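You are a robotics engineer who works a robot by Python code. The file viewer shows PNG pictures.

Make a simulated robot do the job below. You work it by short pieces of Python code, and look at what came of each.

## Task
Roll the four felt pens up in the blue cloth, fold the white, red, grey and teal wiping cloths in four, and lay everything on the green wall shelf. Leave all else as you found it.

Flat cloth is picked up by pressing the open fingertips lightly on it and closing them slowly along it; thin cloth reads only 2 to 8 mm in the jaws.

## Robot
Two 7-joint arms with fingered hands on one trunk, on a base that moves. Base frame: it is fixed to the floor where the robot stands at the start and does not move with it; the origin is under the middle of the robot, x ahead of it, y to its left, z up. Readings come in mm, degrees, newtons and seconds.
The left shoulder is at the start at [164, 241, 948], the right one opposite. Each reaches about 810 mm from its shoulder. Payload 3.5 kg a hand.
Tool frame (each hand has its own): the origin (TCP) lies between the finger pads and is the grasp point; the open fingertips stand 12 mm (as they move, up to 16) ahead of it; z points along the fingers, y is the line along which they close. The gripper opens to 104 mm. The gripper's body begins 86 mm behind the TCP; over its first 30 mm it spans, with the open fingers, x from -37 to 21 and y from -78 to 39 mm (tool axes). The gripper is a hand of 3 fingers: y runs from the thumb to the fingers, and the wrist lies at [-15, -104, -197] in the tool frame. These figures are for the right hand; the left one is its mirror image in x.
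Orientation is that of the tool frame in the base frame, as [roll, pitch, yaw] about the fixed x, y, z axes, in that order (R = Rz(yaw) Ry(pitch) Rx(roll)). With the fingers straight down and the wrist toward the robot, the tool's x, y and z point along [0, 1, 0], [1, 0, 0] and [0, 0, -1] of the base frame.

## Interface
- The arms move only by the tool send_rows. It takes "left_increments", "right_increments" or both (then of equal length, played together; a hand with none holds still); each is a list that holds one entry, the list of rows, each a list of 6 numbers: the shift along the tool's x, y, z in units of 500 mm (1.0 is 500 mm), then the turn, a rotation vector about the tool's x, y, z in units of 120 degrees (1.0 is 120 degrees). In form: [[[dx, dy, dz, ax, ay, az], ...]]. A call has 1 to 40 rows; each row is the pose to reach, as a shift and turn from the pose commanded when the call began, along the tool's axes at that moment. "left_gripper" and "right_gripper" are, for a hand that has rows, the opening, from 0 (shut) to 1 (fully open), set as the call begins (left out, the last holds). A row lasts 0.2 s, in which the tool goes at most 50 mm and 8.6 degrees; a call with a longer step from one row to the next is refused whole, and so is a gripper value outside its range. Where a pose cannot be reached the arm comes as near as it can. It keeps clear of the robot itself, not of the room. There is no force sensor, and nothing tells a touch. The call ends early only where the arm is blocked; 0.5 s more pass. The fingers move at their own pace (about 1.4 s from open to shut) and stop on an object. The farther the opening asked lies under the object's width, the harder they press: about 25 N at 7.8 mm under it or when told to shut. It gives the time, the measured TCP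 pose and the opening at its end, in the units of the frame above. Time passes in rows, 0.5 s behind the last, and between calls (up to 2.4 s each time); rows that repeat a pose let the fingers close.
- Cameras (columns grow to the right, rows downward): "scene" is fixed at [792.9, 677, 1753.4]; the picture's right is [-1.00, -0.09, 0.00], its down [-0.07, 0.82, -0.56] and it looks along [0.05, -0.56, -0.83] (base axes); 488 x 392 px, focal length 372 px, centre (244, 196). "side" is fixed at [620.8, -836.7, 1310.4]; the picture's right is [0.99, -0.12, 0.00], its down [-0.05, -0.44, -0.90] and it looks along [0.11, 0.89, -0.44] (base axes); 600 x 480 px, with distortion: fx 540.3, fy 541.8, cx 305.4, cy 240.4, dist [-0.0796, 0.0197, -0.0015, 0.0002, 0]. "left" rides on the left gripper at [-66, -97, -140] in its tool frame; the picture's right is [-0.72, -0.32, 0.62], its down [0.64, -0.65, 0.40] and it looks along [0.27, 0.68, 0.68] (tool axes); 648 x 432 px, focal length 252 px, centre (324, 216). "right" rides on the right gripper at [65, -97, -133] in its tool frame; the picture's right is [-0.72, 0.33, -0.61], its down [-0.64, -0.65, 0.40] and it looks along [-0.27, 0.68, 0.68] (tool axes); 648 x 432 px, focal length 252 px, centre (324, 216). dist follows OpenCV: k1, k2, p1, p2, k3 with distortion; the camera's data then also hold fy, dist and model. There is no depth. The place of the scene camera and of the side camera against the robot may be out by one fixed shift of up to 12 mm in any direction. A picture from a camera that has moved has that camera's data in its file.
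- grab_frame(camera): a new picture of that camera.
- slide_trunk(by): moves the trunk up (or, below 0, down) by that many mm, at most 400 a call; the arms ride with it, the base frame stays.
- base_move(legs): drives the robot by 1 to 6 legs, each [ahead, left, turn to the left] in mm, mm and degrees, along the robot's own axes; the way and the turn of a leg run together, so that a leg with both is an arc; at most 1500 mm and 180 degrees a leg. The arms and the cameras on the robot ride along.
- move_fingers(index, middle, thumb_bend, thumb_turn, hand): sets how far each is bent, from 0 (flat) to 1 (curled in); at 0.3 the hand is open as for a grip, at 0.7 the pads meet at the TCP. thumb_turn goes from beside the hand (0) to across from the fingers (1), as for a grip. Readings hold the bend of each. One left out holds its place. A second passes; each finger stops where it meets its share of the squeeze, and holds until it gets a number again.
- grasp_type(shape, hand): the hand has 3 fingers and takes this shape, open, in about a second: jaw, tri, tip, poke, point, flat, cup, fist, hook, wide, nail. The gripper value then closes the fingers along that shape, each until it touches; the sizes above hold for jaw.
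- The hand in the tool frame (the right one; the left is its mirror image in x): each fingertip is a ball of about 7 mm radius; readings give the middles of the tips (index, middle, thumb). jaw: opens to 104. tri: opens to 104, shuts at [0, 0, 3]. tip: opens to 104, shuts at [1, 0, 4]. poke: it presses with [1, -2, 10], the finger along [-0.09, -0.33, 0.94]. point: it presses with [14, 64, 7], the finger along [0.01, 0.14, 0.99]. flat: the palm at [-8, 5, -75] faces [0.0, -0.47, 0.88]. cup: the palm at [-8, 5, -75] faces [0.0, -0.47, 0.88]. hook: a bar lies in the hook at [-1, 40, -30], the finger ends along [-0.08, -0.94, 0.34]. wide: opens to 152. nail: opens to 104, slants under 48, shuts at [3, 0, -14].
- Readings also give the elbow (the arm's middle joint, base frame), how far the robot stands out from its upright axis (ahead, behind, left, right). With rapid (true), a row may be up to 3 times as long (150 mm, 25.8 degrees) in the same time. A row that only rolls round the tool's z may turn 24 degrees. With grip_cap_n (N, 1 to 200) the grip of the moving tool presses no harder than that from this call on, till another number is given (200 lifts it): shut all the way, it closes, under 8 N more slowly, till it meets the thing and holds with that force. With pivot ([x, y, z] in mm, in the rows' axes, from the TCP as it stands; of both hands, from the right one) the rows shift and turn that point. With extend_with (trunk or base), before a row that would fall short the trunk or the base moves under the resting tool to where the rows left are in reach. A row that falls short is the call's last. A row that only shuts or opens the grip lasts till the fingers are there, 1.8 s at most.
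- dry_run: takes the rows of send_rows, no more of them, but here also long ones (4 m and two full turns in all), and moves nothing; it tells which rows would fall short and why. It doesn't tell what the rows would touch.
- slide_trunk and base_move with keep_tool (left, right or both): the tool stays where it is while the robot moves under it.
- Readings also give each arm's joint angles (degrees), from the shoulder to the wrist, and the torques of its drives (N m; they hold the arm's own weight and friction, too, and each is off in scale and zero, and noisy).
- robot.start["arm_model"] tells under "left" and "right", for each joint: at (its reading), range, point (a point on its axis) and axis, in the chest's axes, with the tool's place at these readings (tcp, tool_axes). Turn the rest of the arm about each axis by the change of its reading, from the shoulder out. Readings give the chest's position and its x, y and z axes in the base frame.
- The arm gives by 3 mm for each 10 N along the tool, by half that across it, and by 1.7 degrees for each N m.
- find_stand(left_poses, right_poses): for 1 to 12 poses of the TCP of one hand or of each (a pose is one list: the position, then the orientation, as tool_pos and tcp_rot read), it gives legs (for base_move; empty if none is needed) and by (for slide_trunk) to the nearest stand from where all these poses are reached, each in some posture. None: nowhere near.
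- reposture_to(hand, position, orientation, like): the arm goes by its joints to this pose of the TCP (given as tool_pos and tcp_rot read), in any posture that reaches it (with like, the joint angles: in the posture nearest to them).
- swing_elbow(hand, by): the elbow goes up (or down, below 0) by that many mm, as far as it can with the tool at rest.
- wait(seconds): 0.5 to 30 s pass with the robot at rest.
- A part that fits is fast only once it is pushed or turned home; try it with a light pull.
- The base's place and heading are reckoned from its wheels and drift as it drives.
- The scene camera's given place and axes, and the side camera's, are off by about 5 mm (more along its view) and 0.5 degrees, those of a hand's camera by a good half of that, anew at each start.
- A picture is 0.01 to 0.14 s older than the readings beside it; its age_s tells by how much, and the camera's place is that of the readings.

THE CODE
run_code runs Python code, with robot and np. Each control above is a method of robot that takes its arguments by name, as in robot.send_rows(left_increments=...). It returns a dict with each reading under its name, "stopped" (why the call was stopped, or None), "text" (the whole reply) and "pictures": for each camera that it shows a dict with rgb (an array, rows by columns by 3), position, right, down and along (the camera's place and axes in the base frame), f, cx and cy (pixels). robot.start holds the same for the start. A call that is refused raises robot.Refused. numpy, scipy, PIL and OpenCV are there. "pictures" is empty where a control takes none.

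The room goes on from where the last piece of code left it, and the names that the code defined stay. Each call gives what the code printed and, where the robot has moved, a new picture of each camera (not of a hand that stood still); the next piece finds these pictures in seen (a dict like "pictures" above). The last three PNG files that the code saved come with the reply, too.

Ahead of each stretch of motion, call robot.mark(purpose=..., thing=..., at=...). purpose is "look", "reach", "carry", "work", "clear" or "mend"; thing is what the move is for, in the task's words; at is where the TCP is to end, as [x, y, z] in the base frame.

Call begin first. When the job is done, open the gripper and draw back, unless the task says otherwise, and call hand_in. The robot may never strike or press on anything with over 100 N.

Request:
begin()

```text
The code runs in /workdir/runs/start0.
time: 0.0
left_tool_pos: [468.2, 171.9, 987.2]
left_tcp_rot: [179.8, 0.1, 90.0]
left_gripper_width: 103.6
left_shape: jaw
left_bend: [0.3, 0.3, 0.3, 0.97]
left_fingertips: [[-6.4, 58.6, 3.1], [11.1, 59.1, 4.0], [0.3, -58.7, 2.4]]
left_joint angles: [134.5, 43.3, -55.9, 126.4, 93.5, -115.1, 80.4]
left_joint torques: [9.95, -1.39, 4.74, -2.48, -0.58, 0.15, 0.01]
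left_elbow: [379.0, 430.0, 1046.0]
right_tool_pos: [470.5, -155.5, 1002.6]
right_tcp_rot: [180.0, 0.0, 89.9]
right_gripper_width: 103.6
right_shape: jaw
right_bend: [0.3, 0.3, 0.3, 0.97]
right_fingertips: [[6.4, 58.6, 3.6], [-11.0, 59.0, 3.8], [0.5, -58.8, 2.6]]
right_joint angles: [138.1, 39.6, -58.1, 122.4, -85.8, 115.2, -99.0]
right_joint torques: [8.78, -0.61, 4.27, -1.6, -0.55, -0.22, -0.03]
right_elbow: [384.0, -414.0, 1063.0]
trunk travel left (down, up): [-50.0, 704.0]
robot x, y, heading: [3.2, -2.4, -0.3]
stands out: [550.0, 240.0, 500.0, 490.0]
chest position: [145.9, 0.0, 955.8]
chest axes: [[0.9141, 0.0, -0.4054], [0.0, 1.0, 0.0], [0.4054, 0.0, 0.9141]]
at 0 s; pictures: scene, right, left, side
```

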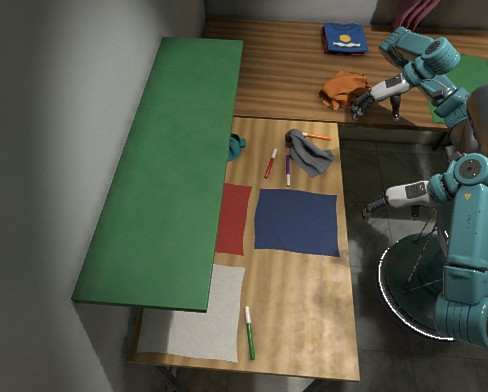

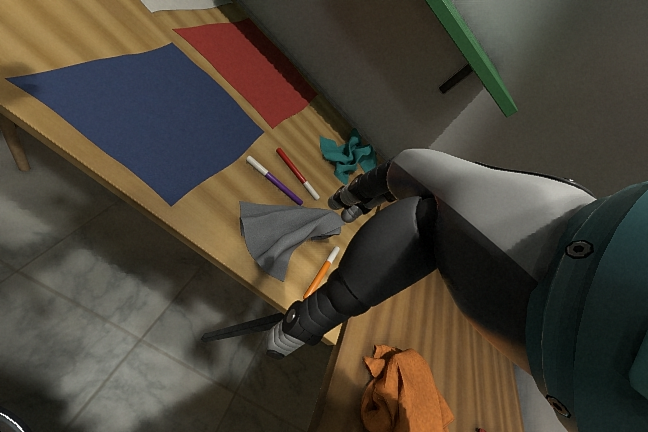

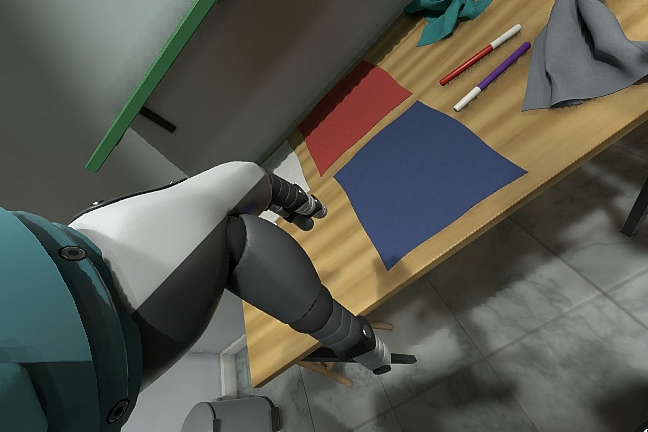

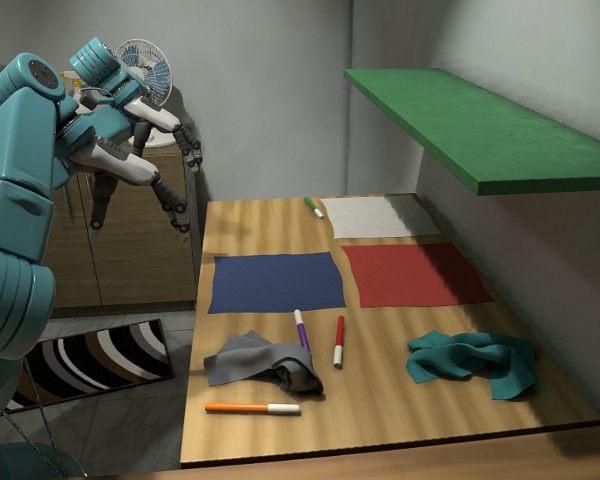

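```python
import numpy as np, cv2, json
from PIL import Image
S=robot.start
print(S.keys())
for k,v in S['pictures'].items():
    print(k,{a:(b if a!='rgb' else b.shape) for a,b in v.items()})
print(S['arm_model'])
print(S['text'])
for k in ['scene','side']:
    im=S['pictures'][k]['rgb']
    Image.fromarray(cv2.resize(im,None,fx=3,fy=3,interpolation=cv2.INTER_CUBIC)).save(f'{k}0.png')
```

```text
dict_keys(['stopped', 'text', 'time', 'left_tool_pos', 'left_tcp_rot', 'left_gripper_width', 'left_shape', 'left_bend', 'left_fingertips', 'left_joint angles', 'left_joint torques', 'left_elbow', 'right_tool_pos', 'right_tcp_rot', 'right_gripper_width', 'right_shape', 'right_bend', 'right_fingertips', 'right_joint angles', 'right_joint torques', 'right_elbow', 'trunk travel left (down, up)', 'robot x, y, heading', 'stands out', 'chest position', 'chest axes', 'pictures', 'arm_model'])
scene {'position': array([ 792.9,  677. , 1753.4]), 'right': array([-0.9961, -0.0881,  0.    ]), 'down': array([-0.0727,  0.8221, -0.5646]), 'along': array([ 0.0498, -0.5624, -0.8253]), 'f': 371.7, 'cx': 244.0, 'cy': 196.0, 'age_s': 0.039, 'rgb': (392, 488, 3)}
right {'position': array([ 374. ,  -90.5, 1135.2]), 'right': array([ 0.3264, -0.7194,  0.6132]), 'down': array([-0.6539, -0.6402, -0.4032]), 'along': array([ 0.6826, -0.2694, -0.6793]), 'f': 252.4, 'cx': 324.0, 'cy': 216.0, 'age_s': 0.042, 'rgb': (432, 648, 3)}
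left {'position': array([ 370.3,  106.3, 1126.8]), 'right': array([-0.3236, -0.7184, -0.6158]), 'down': array([-0.6512,  0.6412, -0.406 ]), 'along': array([ 0.6864,  0.2696, -0.6754]), 'f': 252.4, 'cx': 324.0, 'cy': 216.0, 'age_s': 0.036, 'rgb': (432, 648, 3)}
side {'position': array([ 620.8, -836.7, 1310.4]), 'right': array([ 0.993 , -0.1182,  0.    ]), 'down': array([-0.0519, -0.4357, -0.8986]), 'along': array([ 0.1062,  0.8923, -0.4388]), 'f': 540.3, 'cx': 305.4, 'cy': 240.4, 'fy': 541.8, 'dist': array([-0.0796,  0.0197, -0.0015,  0.0002,  0.    ]), 'model': 'radial', 'age_s': 0.026, 'rgb': (480, 600, 3)}
{'left': {'at': [134.52, 43.27, -55.91, 126.38, 93.54, -115.14, 80.36], 'range': [[-66.0, 170.0], [-23.0, 147.0], [-147.0, 147.0], [2.0, 144.0], [-164.0, 164.0], [-115.0, 115.0], [-172.0, 172.0]], 'point': [[20.0, 173.5, 0.0], [20.0, 240.5, 0.0], [67.0, 302.5, 46.2], [176.9, 429.9, 176.9], [162.5, 356.0, 232.5], [106.0, 187.2, 296.8], [154.2, 187.1, 270.2]], 'axis': [[0.0, -1.0, 0.0], [-0.7012, 0.0, 0.713], [-0.5191, -0.6855, -0.5105], [0.8546, -0.4081, -0.3211], [0.2984, 0.8921, -0.3393], [-0.4769, -0.1686, -0.8626], [-0.8752, 0.0006, 0.4837]], 'slides': [False, False, False, False, False, False, False], 'tcp': [281.8, 171.9, 159.3], 'tool_axes': [[0.0, 1.0, -0.0013], [0.913, 0.0005, 0.4079], [0.4079, -0.0012, -0.913]]}, 'right': {'at': [138.08, 39.61, -58.13, 122.38, -85.77, 115.17, -99.01], 'range': [[-66.0, 170.0], [-23.0, 147.0], [-147.0, 147.0], [2.0, 144.0], [-164.0, 164.0], [-115.0, 115.0], [-172.0, 172.0]], 'point': [[20.0, -173.5, 0.0], [20.0, -240.5, 0.0], [66.6, -298.2, 51.9], [174.4, -414.0, 194.6], [159.5, -339.8, 249.6], [102.3, -170.5, 312.3], [150.4, -170.6, 285.6]], 'axis': [[0.0, -1.0, 0.0], [0.7441, 0.0, -0.6681], [0.5147, -0.6375, 0.5732], [-0.8568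, -0.4068, 0.3169], [-0.3019, 0.8939, 0.3312], [-0.4801, 0.1576, -0.863], [0.8738, -0.0005, -0.4862]], 'slides': [False, False, False, False, False, False, False], 'tcp': [277.7, -155.5, 174.4], 'tool_axes': [[0.0009, 1.0, 0.0006], [0.9142, -0.0011, 0.4053], [0.4053, 0.0002, -0.9142]]}}
time: 0.0
left_tool_pos: [468.2, 171.9, 987.2]
left_tcp_rot: [179.8, 0.1, 90.0]
left_gripper_width: 103.6
left_shape: jaw
left_bend: [0.3, 0.3, 0.3, 0.97]
left_fingertips: [[-6.4, 58.6, 3.1], [11.1, 59.1, 4.0], [0.3, -58.7, 2.4]]
left_joint angles: [134.5, 43.3, -55.9, 126.4, 93.5, -115.1, 80.4]
left_joint torques: [9.95, -1.39, 4.74, -2.48, -0.58, 0.15, 0.01]
left_elbow: [379.0, 430.0, 1046.0]
right_tool_pos: [470.5, -155.5, 1002.6]
right_tcp_rot: [180.0, 0.0, 89.9]
right_gripper_width: 103.6
right_shape: jaw
right_bend: [0.3, 0.3, 0.3, 0.97]
right_fingertips: [[6.4, 58.6, 3.6], [-11.0, 59.0, 3.8], [0.5, -58.8, 2.6]]
right_joint angles: [138.1, 39.6, -58.1, 122.4, -85.8, 115.2, -99.0]
right_joint torques: [8.78, -0.61, 4.27, -1.6, -0.55, -0.22, -0.03]
right_elbow: [384.0, -414.0, 1063.0]
trunk travel left (down, up): [-50.0, 704.0]
robot x, y, heading: [3.2, -2.4, -0.3]
stands out: [550.0, 240.0, 500.0, 490.0]
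chest position: [145.9, 0.0, 955.8]
chest axes: [[0.9141, 0.0, -0.4054], [0.0, 1.0, 0.0], [0.4054, 0.0, 0.9141]]
at 0 s; pictures: scene0.png, side0.png
```

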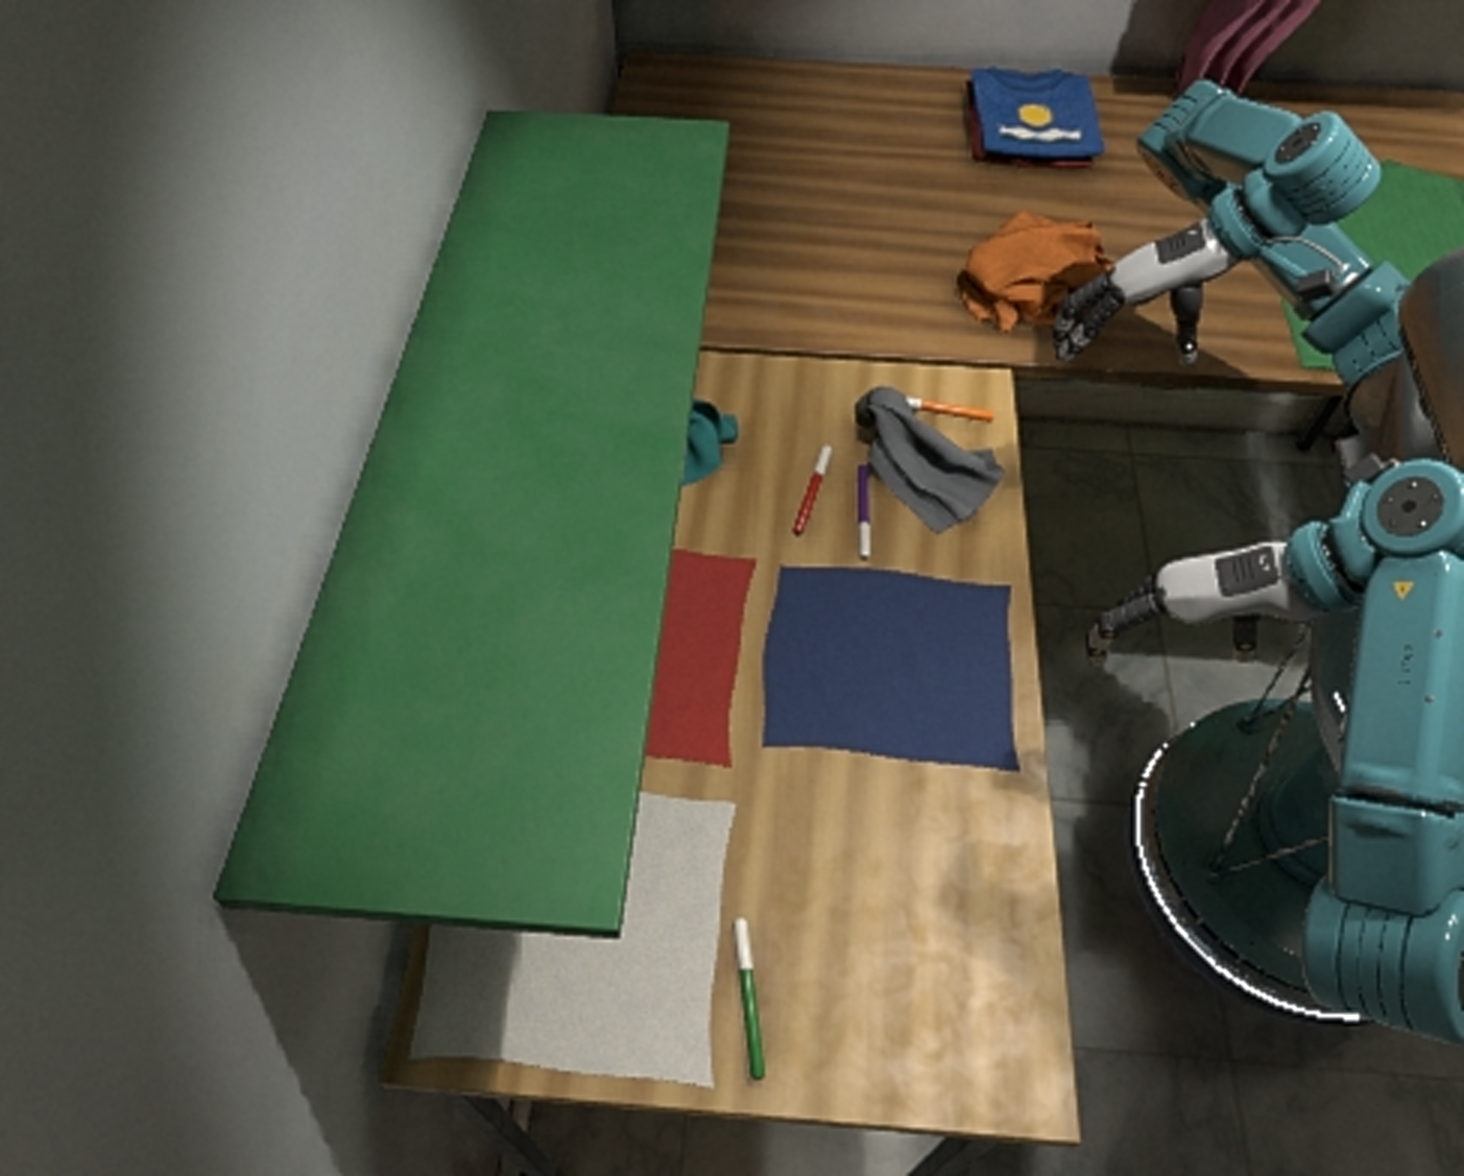

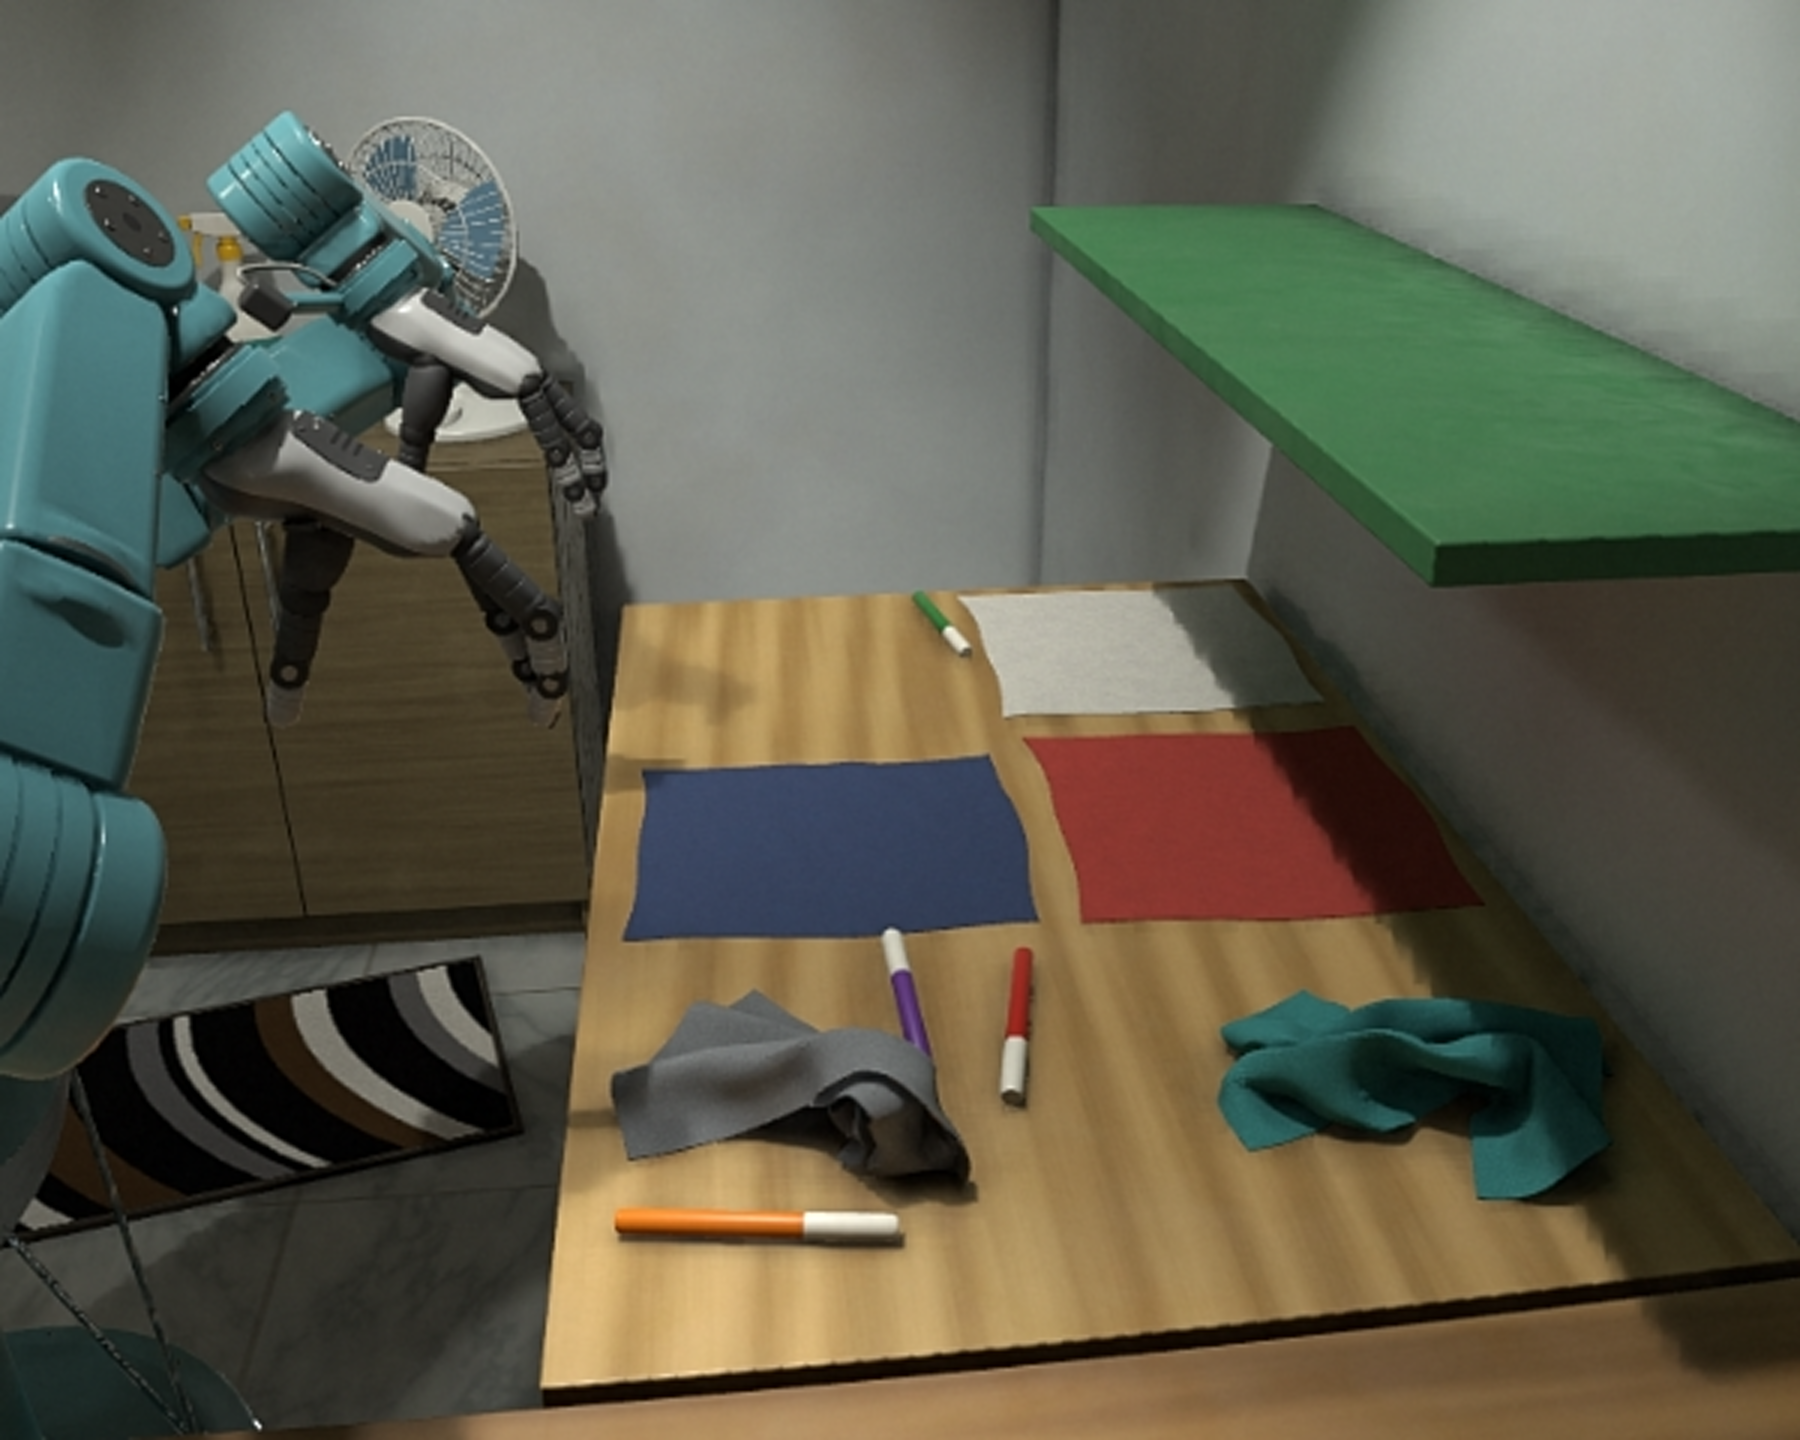

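```python
from scipy.spatial.transform import Rotation as Rot
def ray(cam,u,v):
    fx=cam['f']; fy=cam.get('fy',fx)
    if 'dist' in cam:
        K=np.array([[fx,0,cam['cx']],[0,fy,cam['cy']],[0,0,1.]])
        x,y=cv2.undistortPoints(np.array([[[u,v]]],float),K,np.array(cam['dist'],float))[0,0]
    else:
        x=(u-cam['cx'])/fx; y=(v-cam['cy'])/fy
    d=x*np.array(cam['right'])+y*np.array(cam['down'])+np.array(cam['along'])
    return np.array(cam['position'],float), d/np.linalg.norm(d)
def onz(cam,u,v,z):
    o,d=ray(cam,u,v); return o+d*(z-o[2])/d[2]
def proj(cam,P):
    P=np.atleast_2d(np.array(P,float))-np.array(cam['position'])
    X=P@np.array(cam['right']);Y=P@np.array(cam['down']);Z=P@np.array(cam['along'])
    x=X/Z;y=Y/Z
    if 'dist' in cam:
        k1,k2,p1,p2,k3=cam['dist']; r2=x*x+y*y
        s=1+k1*r2+k2*r2*r2+k3*r2**3
        x,y=x*s+2*p1*x*y+p2*(r2+2*x*x), y*s+p1*(r2+2*y*y)+2*p2*x*y
    return np.stack([cam['cx']+cam['f']*x,cam['cy']+cam.get('fy',cam['f'])*y],-1)
def tri(obs):
    A=np.zeros((3,3));b=np.zeros(3);rs=[]
    for cam,u,v in obs:
        o,d=ray(cam,u,v);M=np.eye(3)-np.outer(d,d);A+=M;b+=M@o;rs.append((o,d))
    P=np.linalg.solve(A,b)
    return P.round(1),[round(float(np.linalg.norm(np.cross(P-o,d))),1) for o,d in rs]
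np.set_printoptions(suppress=True,precision=1,linewidth=160)
for k in ['left','right']:
    im=S['pictures'][k]['rgb']
    Image.fromarray(cv2.resize(im,None,fx=3,fy=3,interpolation=cv2.INTER_CUBIC)).save(f'{k}0.png')
```

```text
at 0 s; pictures: left0.png, right0.png
```

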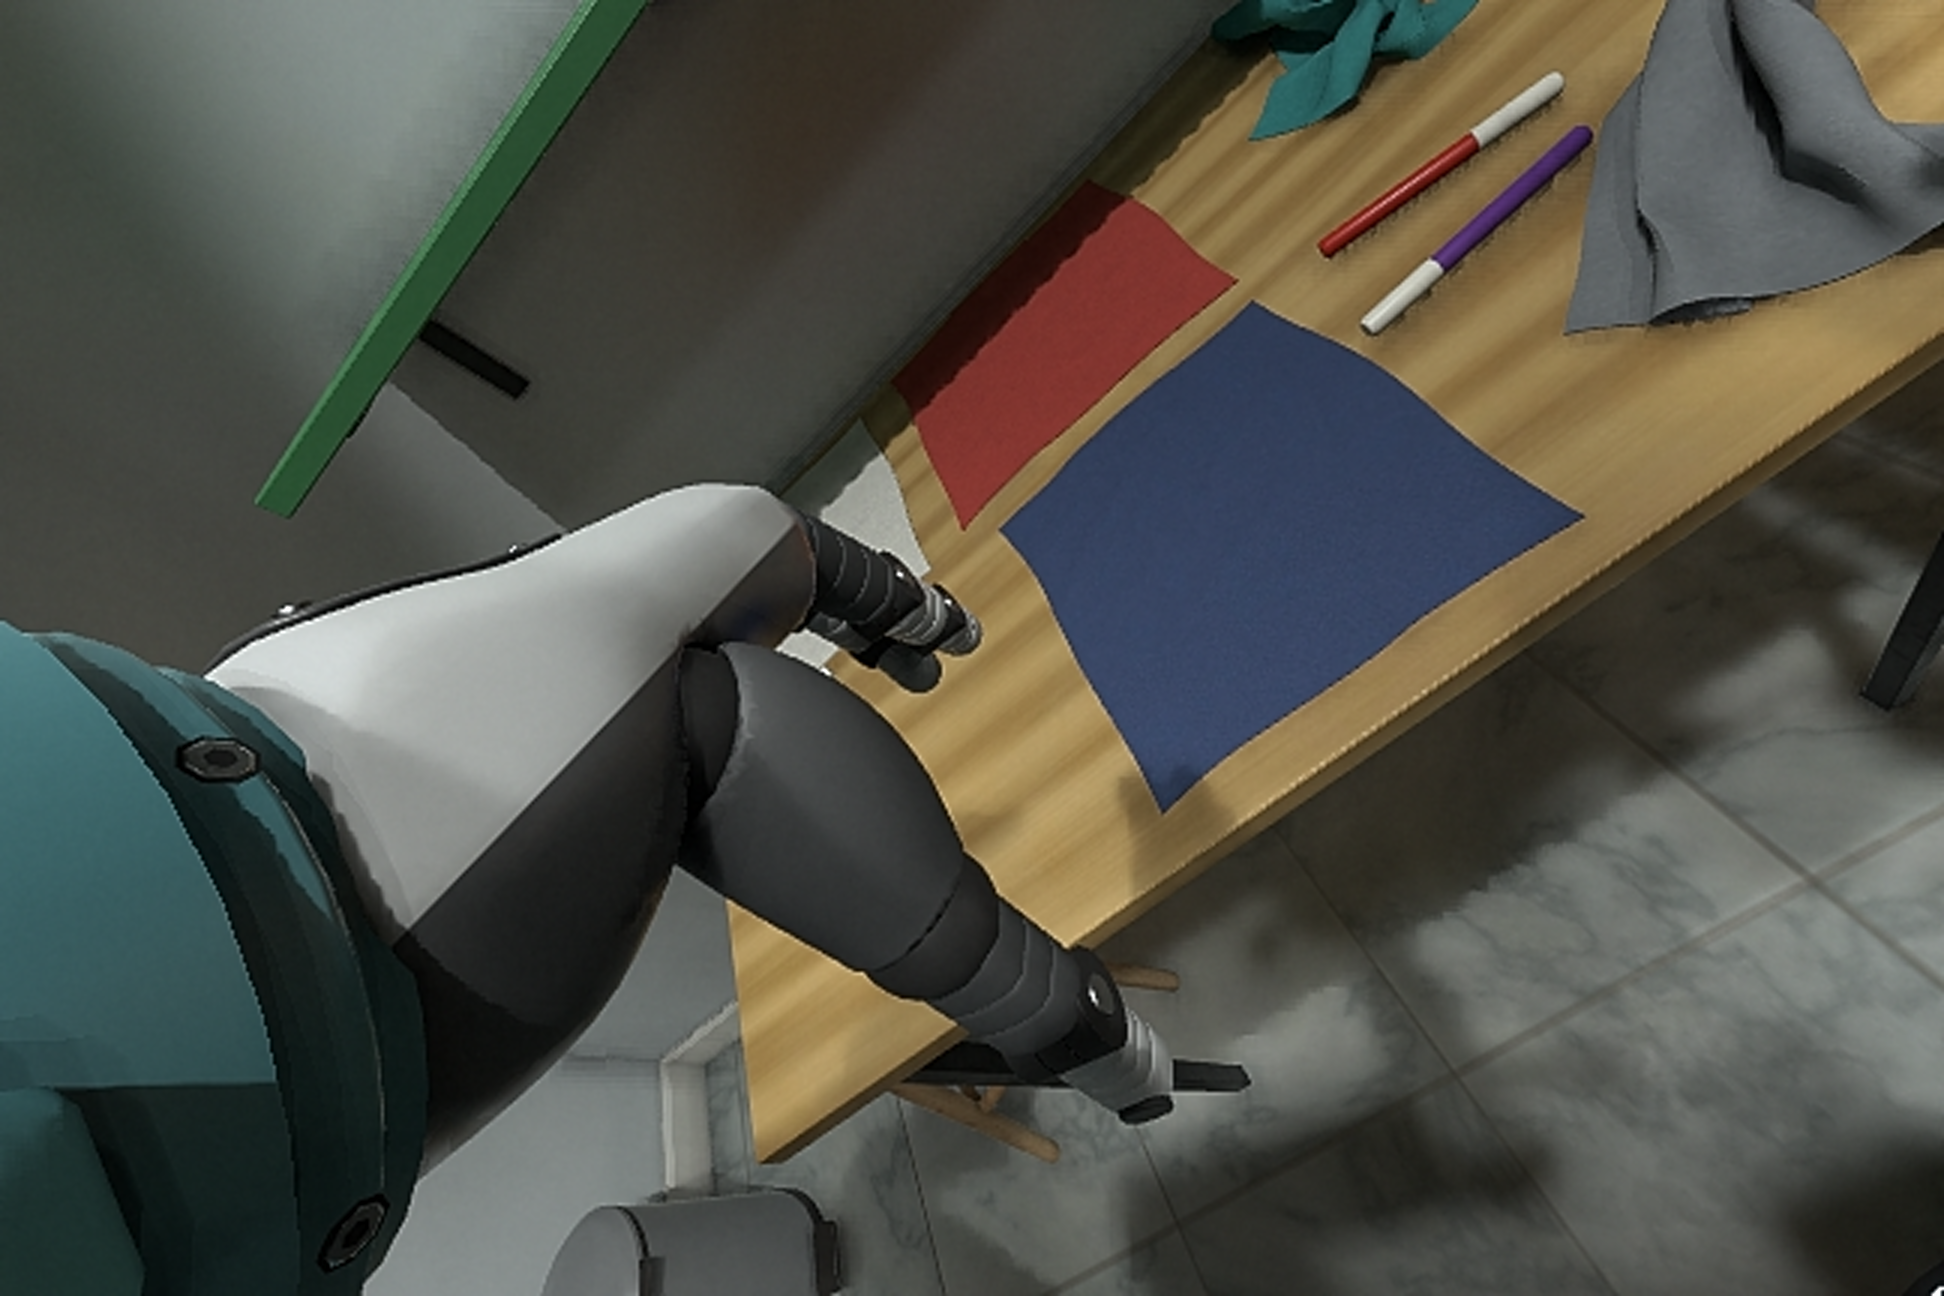

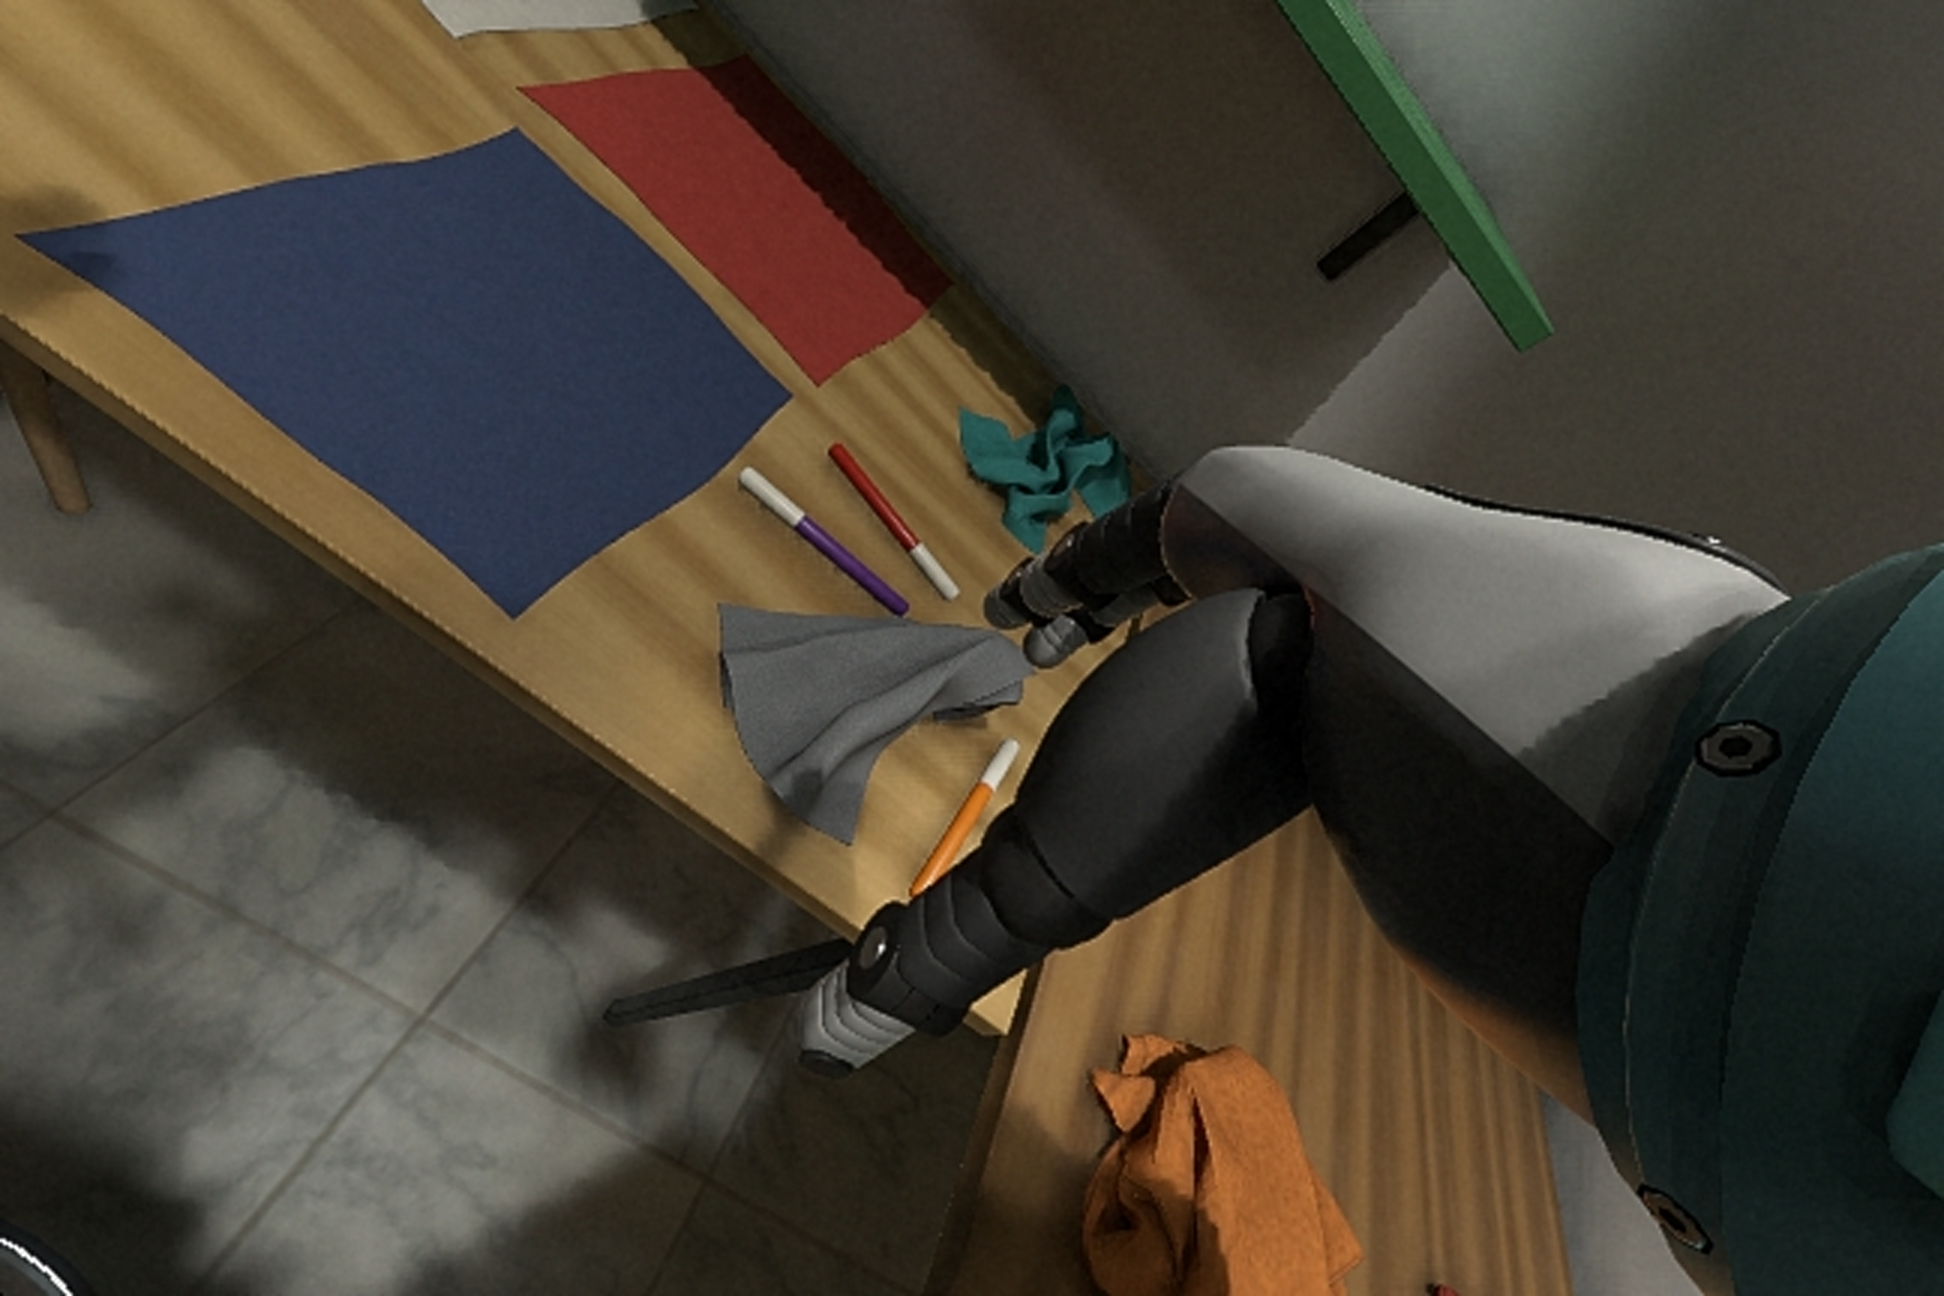

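```python
C0=S['pictures']
pts={
'blue_nl':dict(scene=(1019,770),side=(642,771),left=(1163,814),right=(15,235)),
'blue_nr':dict(scene=(1010,586),side=(624,940),left=(1586,517),right=(515,619)),
'blue_fl':dict(scene=(763,746),side=(989,755),left=(999,530),right=(518,127)),
'blue_fr':dict(scene=(780,566),side=(1039,920),left=(1253,300),right=(793,397)),
'red_nl':dict(scene=(731,767),side=(1023,738),left=(964,531),right=(516,88)),
'red_nr':dict(scene=(756,560),side=(1083,922),left=(1239,282),right=(819,386)),
'red_fl':dict(side=(1356,727),left=(890,382),right=(749,55)),
'red_fr':dict(side=(1485,905),left=(1089,179),right=(954,285)),
'white_nr':dict(scene=(735,802),side=(1004,716),right=(455,38)),
'white_nl':dict(scene=(713,1087),side=(959,596)),
'white_fl':dict(scene=(411,1056),side=(1237,585)),
'white_fr':dict(side=(1323,701),left=(862,420),right=(697,10)),
'tab_nl':dict(scene=(1080,1142),side=(623,605),left=(757,1162)),
'tab_nr':dict(scene=(1012,368),side=(541,1388)),
'tab_fl':dict(scene=(383,1082),side=(1247,578)),
'shelf_nl':dict(scene=(620,930),side=(1031,208),left=(254,501)),
'shelf_nr':dict(scene=(729,122),side=(1436,545),right=(1554,331)),
'shelf_nr_b':dict(side=(1433,586),right=(1521,351)),
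'shelf_fl':dict(scene=(215,897),side=(1316,205)),
'purple_w':dict(scene=(865,556),side=(890,932),left=(1367,327),right=(746,474)),
'purple_p':dict(scene=(864,466),left=(1589,131),right=(905,610)),
'red_r':dict(scene=(798,532),side=(1023,952),left=(1323,249),right=(834,449)),
'red_w':dict(scene=(827,448),side=(1013,1098),left=(1560,78),right=(953,595)),
'or_o':dict(scene=(992,416),side=(617,1220),right=(915,893)),
'or_w':dict(side=(900,1226),right=(1013,743)),
'gr_w':dict(scene=(741,921),side=(966,652)),
'gr_g':dict(scene=(758,1076),side=(918,595)),
'grey_c1':dict(scene=(940,533),side=(755,989),left=(1564,334),right=(720,603)),
'grey_c2':dict(side=(629,1160),right=(852,845)),
'teal_c1':dict(side=(1303,990),left=(1250,140),right=(960,406)),
}
for n,o in pts.items():
    ob=[(C0[k],u/3,v/3) for k,(u,v) in o.items()]
    print(n,*tri(ob),list(o))
```

```text
blue_nl [552.9 195.6 773.9] [6.6, 5.5, 4.9, 4.3] ['scene', 'side', 'left', 'right']
blue_nr [548.6 -24.8 773.6] [8.9, 5.9, 7.9, 3.6] ['scene', 'side', 'left', 'right']
blue_fl [802.4 189.  776.2] [4.9, 6.6, 3.2, 5.7] ['scene', 'side', 'left', 'right']
blue_fr [797.3 -30.8 774.9] [8.5, 6.4, 6.4, 3.8] ['scene', 'side', 'left', 'right']
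red_nl [831.3 213.4 775.4] [5.0, 6.2, 3.8, 4.9] ['scene', 'side', 'left', 'right']
red_nr [823.4 -36.6 775. ] [8.9, 6.7, 7.0, 5.3] ['scene', 'side', 'left', 'right']
red_fl [1075.2  194.9  782.5] [3.6, 2.3, 5.0] ['side', 'left', 'right']
red_fr [1064.4  -52.8  781.9] [1.9, 1.5, 3.3] ['side', 'left', 'right']
white_nr [824.3 251.4 777.1] [3.9, 7.2, 5.0] ['scene', 'side', 'right']
white_nl [821.4 502.  774.2] [2.6, 2.6] ['scene', 'side']
white_fl [1075.1  500.   774. ] [0.0, 0.0] ['scene', 'side']
white_fr [1065.   240.2  782.2] [2.5, 2.0, 4.1] ['side', 'left', 'right']
tab_nl [524.1 517.2 773.8] [5.5, 3.9, 2.1] ['scene', 'side', 'left']
tab_nr [ 529.5 -350.9  772. ] [7.5, 7.5] ['scene', 'side']
tab_fl [1092.4  521.5  772.1] [1.0, 1.0] ['scene', 'side']
shelf_nl [ 873.4  481.8 1116.6] [3.0, 4.8, 5.6] ['scene', 'side', 'left']
shelf_nr [ 876.7 -315.3 1113.8] [8.5, 5.1, 7.5] ['scene', 'side', 'right']
shelf_nr_b [ 870.6 -319.2 1101.1] [1.8, 1.8] ['side', 'right']
shelf_fl [1111.5  486.1 1113. ] [1.9, 1.9] ['scene', 'side']
purple_w [705.8 -46.5 782.5] [9.0, 6.9, 6.0, 4.3] ['scene', 'side', 'left', 'right']
purple_p [ 714.  -180.3  774.8] [6.2, 9.1, 5.7] ['scene', 'left', 'right']
red_r [779.7 -73.6 781.4] [9.0, 6.5, 6.3, 3.5] ['scene', 'side', 'left', 'right']
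red_w [ 751.4 -199.8  781. ] [10.4, 5.8, 8.9, 3.6] ['scene', 'side', 'left', 'right']
or_o [ 558.6 -263.4  779.6] [8.4, 8.3, 2.3] ['scene', 'side', 'right']
or_w [ 680.5 -285.   787. ] [2.0, 2.0] ['side', 'right']
gr_w [808.8 366.3 779.3] [3.8, 3.8] ['scene', 'side']
gr_g [784.4 491.8 780.9] [3.8, 3.8] ['scene', 'side']
grey_c1 [624.1 -86.8 777.7] [7.9, 5.3, 6.6, 3.9] ['scene', 'side', 'left', 'right']
grey_c2 [ 556.5 -220.3  781.5] [2.3, 2.3] ['side', 'right']
teal_c1 [ 923.2 -125.5  783.4] [1.7, 2.7, 4.4] ['side', 'left', 'right']
at 0 s; pictures: none, as the robot has not moved
```

```python
from scipy.optimize import least_squares
def RT(s,h):
    return Rot.from_euler('xyz',s[h+'_tcp_rot'],degrees=True).as_matrix(), np.array(s[h+'_tool_pos'],float)
# corrections: in camera's own axes (rotation vec deg, shift mm)
def corr(cam,c):
    M=np.array([cam['right'],cam['down'],cam['along']],float).T
    U,_,Vt=np.linalg.svd(M);M=U@Vt
    M2=M@Rot.from_rotvec(np.radians(c[:3])).as_matrix()
    d=dict(cam);d['right'],d['down'],d['along']=M2.T;d['position']=np.array(cam['position'])+M@c[3:6]
    return d
names=list(pts)
flat=[n for n in names if n.split('_')[0] in('blue','white') or n in('red_nl','red_nr','red_fl','red_fr')]
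tab=[n for n in names if n.startswith('tab')]
pens=['purple_w','purple_p','red_r','red_w','or_o','or_w','gr_w','gr_g']
shelf=['shelf_nl','shelf_nr','shelf_fl']
cams=['scene','side','left','right']
P0=np.array([tri([(C0[k],u/3,v/3) for k,(u,v) in pts[n].items()])[0] for n in names])
def res(x):
    cc={k:corr(C0[k],x[6*i:6*i+6]) for i,k in enumerate(cams)}
    zt,zs,zp=x[24:27];P=x[27:].reshape(-1,3);r=[]
    for i,k in enumerate(cams):
        r+=list(x[6*i:6*i+3]/(0.4 if i<2 else 0.25)); r+=list(x[6*i+3:6*i+6]/(7 if i<2 else 2.0))
    for n,p in zip(names,P):
        for k,(u,v) in pts[n].items():
            r+=list((proj(cc[k],p)[0]-np.array([u,v])/3)/(1.2 if n in pens else 0.5))
        if n in flat: r.append((p[2]-zt-1.5)/0.7)
        if n in tab: r.append((p[2]-zt)/0.7)
        if n in shelf: r.append((p[2]-zs)/0.7)
        if n in pens: r.append((p[2]-zt-6.5)/1)
    r.append(zp)
    return np.array(r)
x0=np.r_[np.zeros(24),775,1115,0,P0.ravel()]
sol=least_squares(res,x0,loss='soft_l1')
x=sol.x;print(np.round(x[:24].reshape(4,6),2).tolist(),x[24:26],np.sqrt(np.mean(sol.fun**2)))
cov=np.linalg.inv(sol.jac.T@sol.jac);print('sd',np.sqrt(np.diag(cov))[24:33])
PT=dict(zip(names,x[27:].reshape(-1,3)))
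for n in names: print(n,PT[n])
CORR={k:x[6*i:6*i+6].copy() for i,k in enumerate(cams)}
for h in('left','right'):
    R,p=RT(S,h)
    T=np.array(S[h+'_fingertips'])@R.T+p
    print(h,T)
    for k in cams: print(k,(proj(corr(C0[k],CORR[k]),T)*3).round().tolist())
```

```text
[[0.03, 0.47, 0.37, 2.61, -9.2, -0.87], [0.03, 0.02, -0.02, -0.05, -2.53, -2.1], [-0.07, -0.02, -0.29, -0.82, -2.39, 4.79], [-0.02, -0.05, -0.24, -1.63, 2.13, -1.99]] [ 780.  1118.1] 0.49759933595503547
sd [3.7 2.7 1.  2.8 2.6 3.7 2.7 2.2 3.7]
blue_nl [548.1 191.8 781.3]
blue_nr [544.  -25.8 781.4]
blue_fl [796.  185.1 781.7]
blue_fr [790.9 -32.1 781.4]
red_nl [824.3 209.1 781.3]
red_nr [816.7 -37.7 781.4]
red_fl [1075.9  197.7  781.5]
red_fr [1066.1  -50.   781.4]
white_nr [817.2 245.4 781.7]
white_nl [817.5 493.5 781.4]
white_fl [1069.3  489.4  781.5]
white_fr [1065.6  243.   781.4]
tab_nl [522.8 510.  779.9]
tab_nr [ 522.8 -353.9  780.1]
tab_fl [1086.9  510.5  780. ]
shelf_nl [ 869.1  474.7 1118.3]
shelf_nr [ 870.2 -318.1 1117.9]
shelf_nr_b [ 871.3 -318.2 1101.9]
shelf_fl [1107.1  474.7 1118.1]
purple_w [700.9 -47.4 787.1]
purple_p [ 703.5 -176.2  786.7]
red_r [773.9 -74.1 786.8]
red_w [ 746.1 -199.9  786.7]
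or_o [ 551.6 -263.6  786.3]
or_w [ 679.4 -283.7  786.6]
gr_w [804.3 357.9 786.5]
gr_g [780.7 483.7 786.6]
grey_c1 [619.7 -86.5 783.9]
grey_c2 [ 554.6 -219.2  782.1]
teal_c1 [ 924.5 -123.2  783. ]
left [[526.8 165.5 984.3]
 [527.3 183.  983.4]
 [409.5 172.2 984.6]]
scene [[1099.0, 638.0], [1100.0, 657.0], [1246.0, 655.0]]
side [[584.0, 508.0], [587.0, 500.0], [399.0, 512.0]]
left [[956.0, 634.0], [915.0, 673.0], [1128.0, 1076.0]]
right [[-241.0, -467.0], [-346.0, -560.0], [-2522.0, -1102.0]]
right [[ 529.1 -149.2  999. ]
 [ 529.5 -166.6  998.8]
 [ 411.7 -154.9 1000. ]]
scene [[1066.0, 354.0], [1064.0, 341.0], [1189.0, 356.0]]
side [[541.0, 695.0], [539.0, 711.0], [279.0, 711.0]]
left [[2300.0, -676.0], [2431.0, -798.0], [5958.0, -2089.0]]
right [[1011.0, 609.0], [1053.0, 648.0], [846.0, 1028.0]]
at 0 s; pictures: none, as the robot has not moved
```

```python
AM=S['arm_model']
def fk(h,q):
    m=AM[h];R=np.eye(3);t=np.zeros(3);P=[]
    for i in range(7):
        a=np.array(m['axis'][i]);a=a/np.linalg.norm(a);p=np.array(m['point'][i])
        P.append(R@p+t)
        Ri=Rot.from_rotvec(a*np.radians(q[i]-m['at'][i])).as_matrix()
        t=R@(p-Ri@p)+t;R=R@Ri
    return R@np.array(m['tool_axes']).T, R@np.array(m['tcp'])+t, np.array(P)
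def chest(s): return np.array(s['chest axes']).T, np.array(s['chest position'])
def ik(h,R,p,Rc,pc,q0=None,w=0.02):
    m=AM[h];lo,hi=np.array(m['range']).T;mid=(lo+hi)/2;half=(hi-lo)/2
    Rt=Rc.T@R;pt=Rc.T@(np.array(p)-pc)
    if q0 is None:q0=np.array(m['at'])
    q0=np.clip(q0,lo+1,hi-1)
    def f(q):
        Rq,pq,_=fk(h,q)
        return np.r_[pq-pt,Rot.from_matrix(Rq@Rt.T).as_rotvec()*200,w*100*((q-mid)/half)**3]
    s=least_squares(f,q0,bounds=(lo,hi),max_nfev=60)
    Rq,pq,P=fk(h,s.x)
    return s.x,np.linalg.norm(s.fun[:6]),P@Rc.T+pc,np.min(np.minimum(s.x-lo,hi-s.x))
def ori(yaw=0,pitch=0,roll=0):
    """yaw: heading of tool y (thumb->fingers) from base x; pitch>0: fingers point forward (wrist low); roll: about tool y"""
    R0=np.array([[0,1,0],[1,0,0],[0,0,-1.]]).T
    return Rot.from_euler('z',yaw,degrees=True).as_matrix()@R0@Rot.from_euler('x',-pitch,degrees=True).as_matrix()@Rot.from_euler('y',roll,degrees=True).as_matrix()
def eul(R): return Rot.from_matrix(R).as_euler('xyz',degrees=True).tolist()
print(np.round(ori(0,30)*100))
Rc,pc=chest(S)
for h in('left','right'):
    R,p,P=fk(h,S[h+'_joint angles']);print(Rc@p+pc,(P@Rc.T+pc))
def pose(p,R): return [float(a) for a in p]+eul(R)
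RP=[pose((702,-112,792),ori()),pose((760,-137,792),ori(-12)),pose((615,-274,792),ori(81)),pose((560,0,792),ori()),pose((830,-30,792),ori()),pose((930,-130,792),ori()),pose((1000,-100,1300),ori(0,30)),pose((920,-100,1135),ori(0,40))]
LP=[pose((792,421,792),ori(10)),pose((560,170,792),ori()),pose((830,190,792),ori()),pose((1000,200,1300),ori(0,30)),pose((920,200,1135),ori(0,40))]
r=robot.find_stand(left_poses=LP,right_poses=RP);print(r['text'] if isinstance(r,dict) else r)
cs={k:corr(C0[k],CORR[k]) for k in cams}
print('floor: rug',onz(cs['side'],523/3,1135/3,0),onz(cs['side'],481/3,957/3,0),'cabinet',onz(cs['side'],585/3,930/3,0))
print('stool',onz(cs['left'],1175/3,980/3,0),onz(cs['left'],1057/3,1155/3,0),onz(cs['right'],70/3,510/3,0),'legs',onz(cs['left'],1250/3,1078/3,0),onz(cs['left'],1880/3,705/3,0),onz(cs['right'],607/3,1015/3,0))
print('bin',onz(cs['left'],830/3,1230/3,0), 'base rim',onz(cs['scene'],1137/3,820/3,120))
print('table2',onz(cs['scene'],1100/3,372/3,780),onz(cs['scene'],1330/3,385/3,780),onz(cs['scene'],1305/3,450/3,0))
```

```text
[[  0.  87.  50.]
 [100.   0.   0.]
 [  0.  50. -87.]]
[468.2 171.9 987.2] [[ 164.2  173.5  947.7]
 [ 164.2  240.5  947.7]
 [ 225.9  302.5  970.8]
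 [ 379.3  430.  1045.7]
 [ 388.7  356.1 1102.3]
 [ 363.1  187.3 1184. ]
 [ 396.4  187.2 1140.2]]
[ 470.4 -155.5 1002.9] [[ 164.2 -173.5  947.7]
 [ 164.2 -240.5  947.7]
 [ 227.8 -298.2  976.3]
 [ 384.2 -414.  1063.1]
 [ 392.8 -339.8 1119.4]
 [ 365.8 -170.5 1199.9]
 [ 398.9 -170.6 1156. ]]
legs: None
by: None
floor: rug [326.1 749.6   0. ] [ 229.5 1146.2    0. ] cabinet [ 374.2 1200.8    0. ]
stool [721.3 500.4   0. ] [609.9 788.    0. ] [716.8 505.1   0. ] legs [571.1 471.8   0. ] [ 572.6 -319.6    0. ] [ 571.2 -318.1    0. ]
bin [ 688.6 1259.6    0. ] base rim [209.  -63.1 120. ]
table2 [ 414.8 -356.3  780. ] [ 137.3 -356.7  780. ] [-288.7 -977.5    0. ]
at 0 s; pictures: scene, side
```

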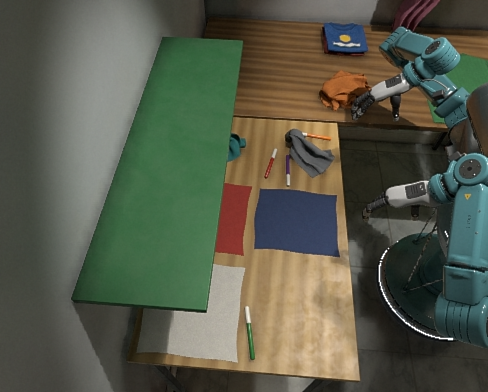

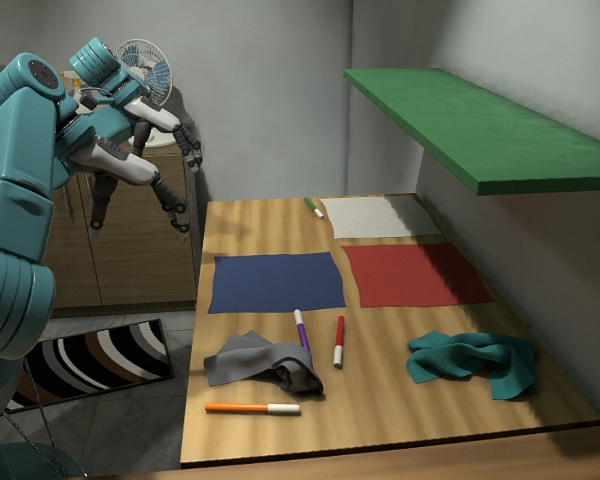

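```python
def fs(L=None,Rr=None):
    kw={}
    if L:kw['left_poses']=L
    if Rr:kw['right_poses']=Rr
    r=robot.find_stand(**kw);return r['text'].replace('\n',' ')
for i,p in enumerate(RP): print('R',np.round(p),fs(None,[p]))
for i,p in enumerate(LP): print('L',np.round(p),fs([p]))
print(fs(LP[:3],RP[:5]))
print(fs(LP[:3],RP[:6]))
print(fs(LP[3:],RP[6:]))
def chestguess(x,y,z,pitch):
    return Rot.from_euler('y',pitch,degrees=True).as_matrix(),np.array([x,y,z],float)
for (cx,cz,cp) in [(146,956,24),(280,956,24),(280,1100,15),(330,1100,15),(330,1200,10),(330,1300,5)]:
    Rc_,pc_=chestguess(cx,0,cz,cp);out=[]
    for h,PP in(('right',RP),('left',LP)):
        for p in PP:
            q,e,P,mg=ik(h,Rot.from_euler('xyz',p[3:],degrees=True).as_matrix(),p[:3],Rc_,pc_)
            out.append(f'{e:.0f}/{mg:.0f}')
    print(cx,cz,cp,out)
```

```text
R [ 702. -112.  792.  180.    0.   90.] legs: [] by: 0.0
R [ 760. -137.  792.  180.    0.   78.] legs: [[75.0, 0.0, 0.0]] by: 0.0
R [ 615. -274.  792.  180.    0.  171.] legs: [] by: 0.0
R [560.   0. 792. 180.   0.  90.] legs: [] by: 0.0
R [830. -30. 792. 180.   0.  90.] legs: [[150.0, 0.0, 0.0]] by: 0.0
R [ 930. -130.  792.  180.    0.   90.] legs: [[225.0, 0.0, 0.0]] by: 0.0
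R [1000. -100. 1300.  150.    0.   90.] legs: [[375.0, 0.0, 0.0]] by: 200.0
R [ 920. -100. 1135.  140.    0.   90.] legs: [[225.0, 0.0, 0.0]] by: 0.0
L [792. 421. 792. 180.   0. 100.] legs: [[75.0, 75.0, 0.0]] by: 0.0
L [560. 170. 792. 180.   0.  90.] legs: [] by: 0.0
L [830. 190. 792. 180.   0.  90.] legs: [[150.0, 0.0, 0.0]] by: 0.0
L [1000.  200. 1300.  150.    0.   90.] legs: [[375.0, 0.0, 0.0]] by: 200.0
L [ 920.  200. 1135.  140.    0.   90.] legs: [[225.0, 0.0, 0.0]] by: 0.0
legs: [[150.0, 75.0, 0.0]] by: 100.0
legs: [[225.0, 75.0, 0.0]] by: 200.0
legs: [[375.0, 0.0, 0.0]] by: 200.0
146 956 24 ['0/43', '0/43', '120/0', '0/31', '9/10', '63/9', '173/9', '33/9', '0/46', '0/14', '0/38', '165/9', '23/9']
280 956 24 ['0/20', '0/31', '102/0', '0/9', '0/38', '0/38', '88/9', '0/25', '0/43', '42/0', '0/38', '80/9', '0/40']
280 1100 15 ['0/22', '0/27', '75/0', '0/13', '0/35', '0/38', '25/10', '0/20', '0/50', '32/0', '0/47', '16/10', '0/48']
330 1100 15 ['0/13', '0/24', '72/0', '0/8', '0/31', '0/38', '0/22', '0/19', '0/38', '63/0', '0/37', '0/36', '0/35']
330 1200 10 ['0/3', '0/11', '45/0', '0/17', '0/20', '0/31', '0/39', '0/6', '0/49', '0/1', '0/48', '0/46', '0/30']
330 1300 5 ['0/0', '0/2', '5/0', '0/1', '0/12', '0/27', '0/33', '0/0', '0/67', '0/22', '0/52', '0/50', '0/32']
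at 0 s; pictures: scene, side
```

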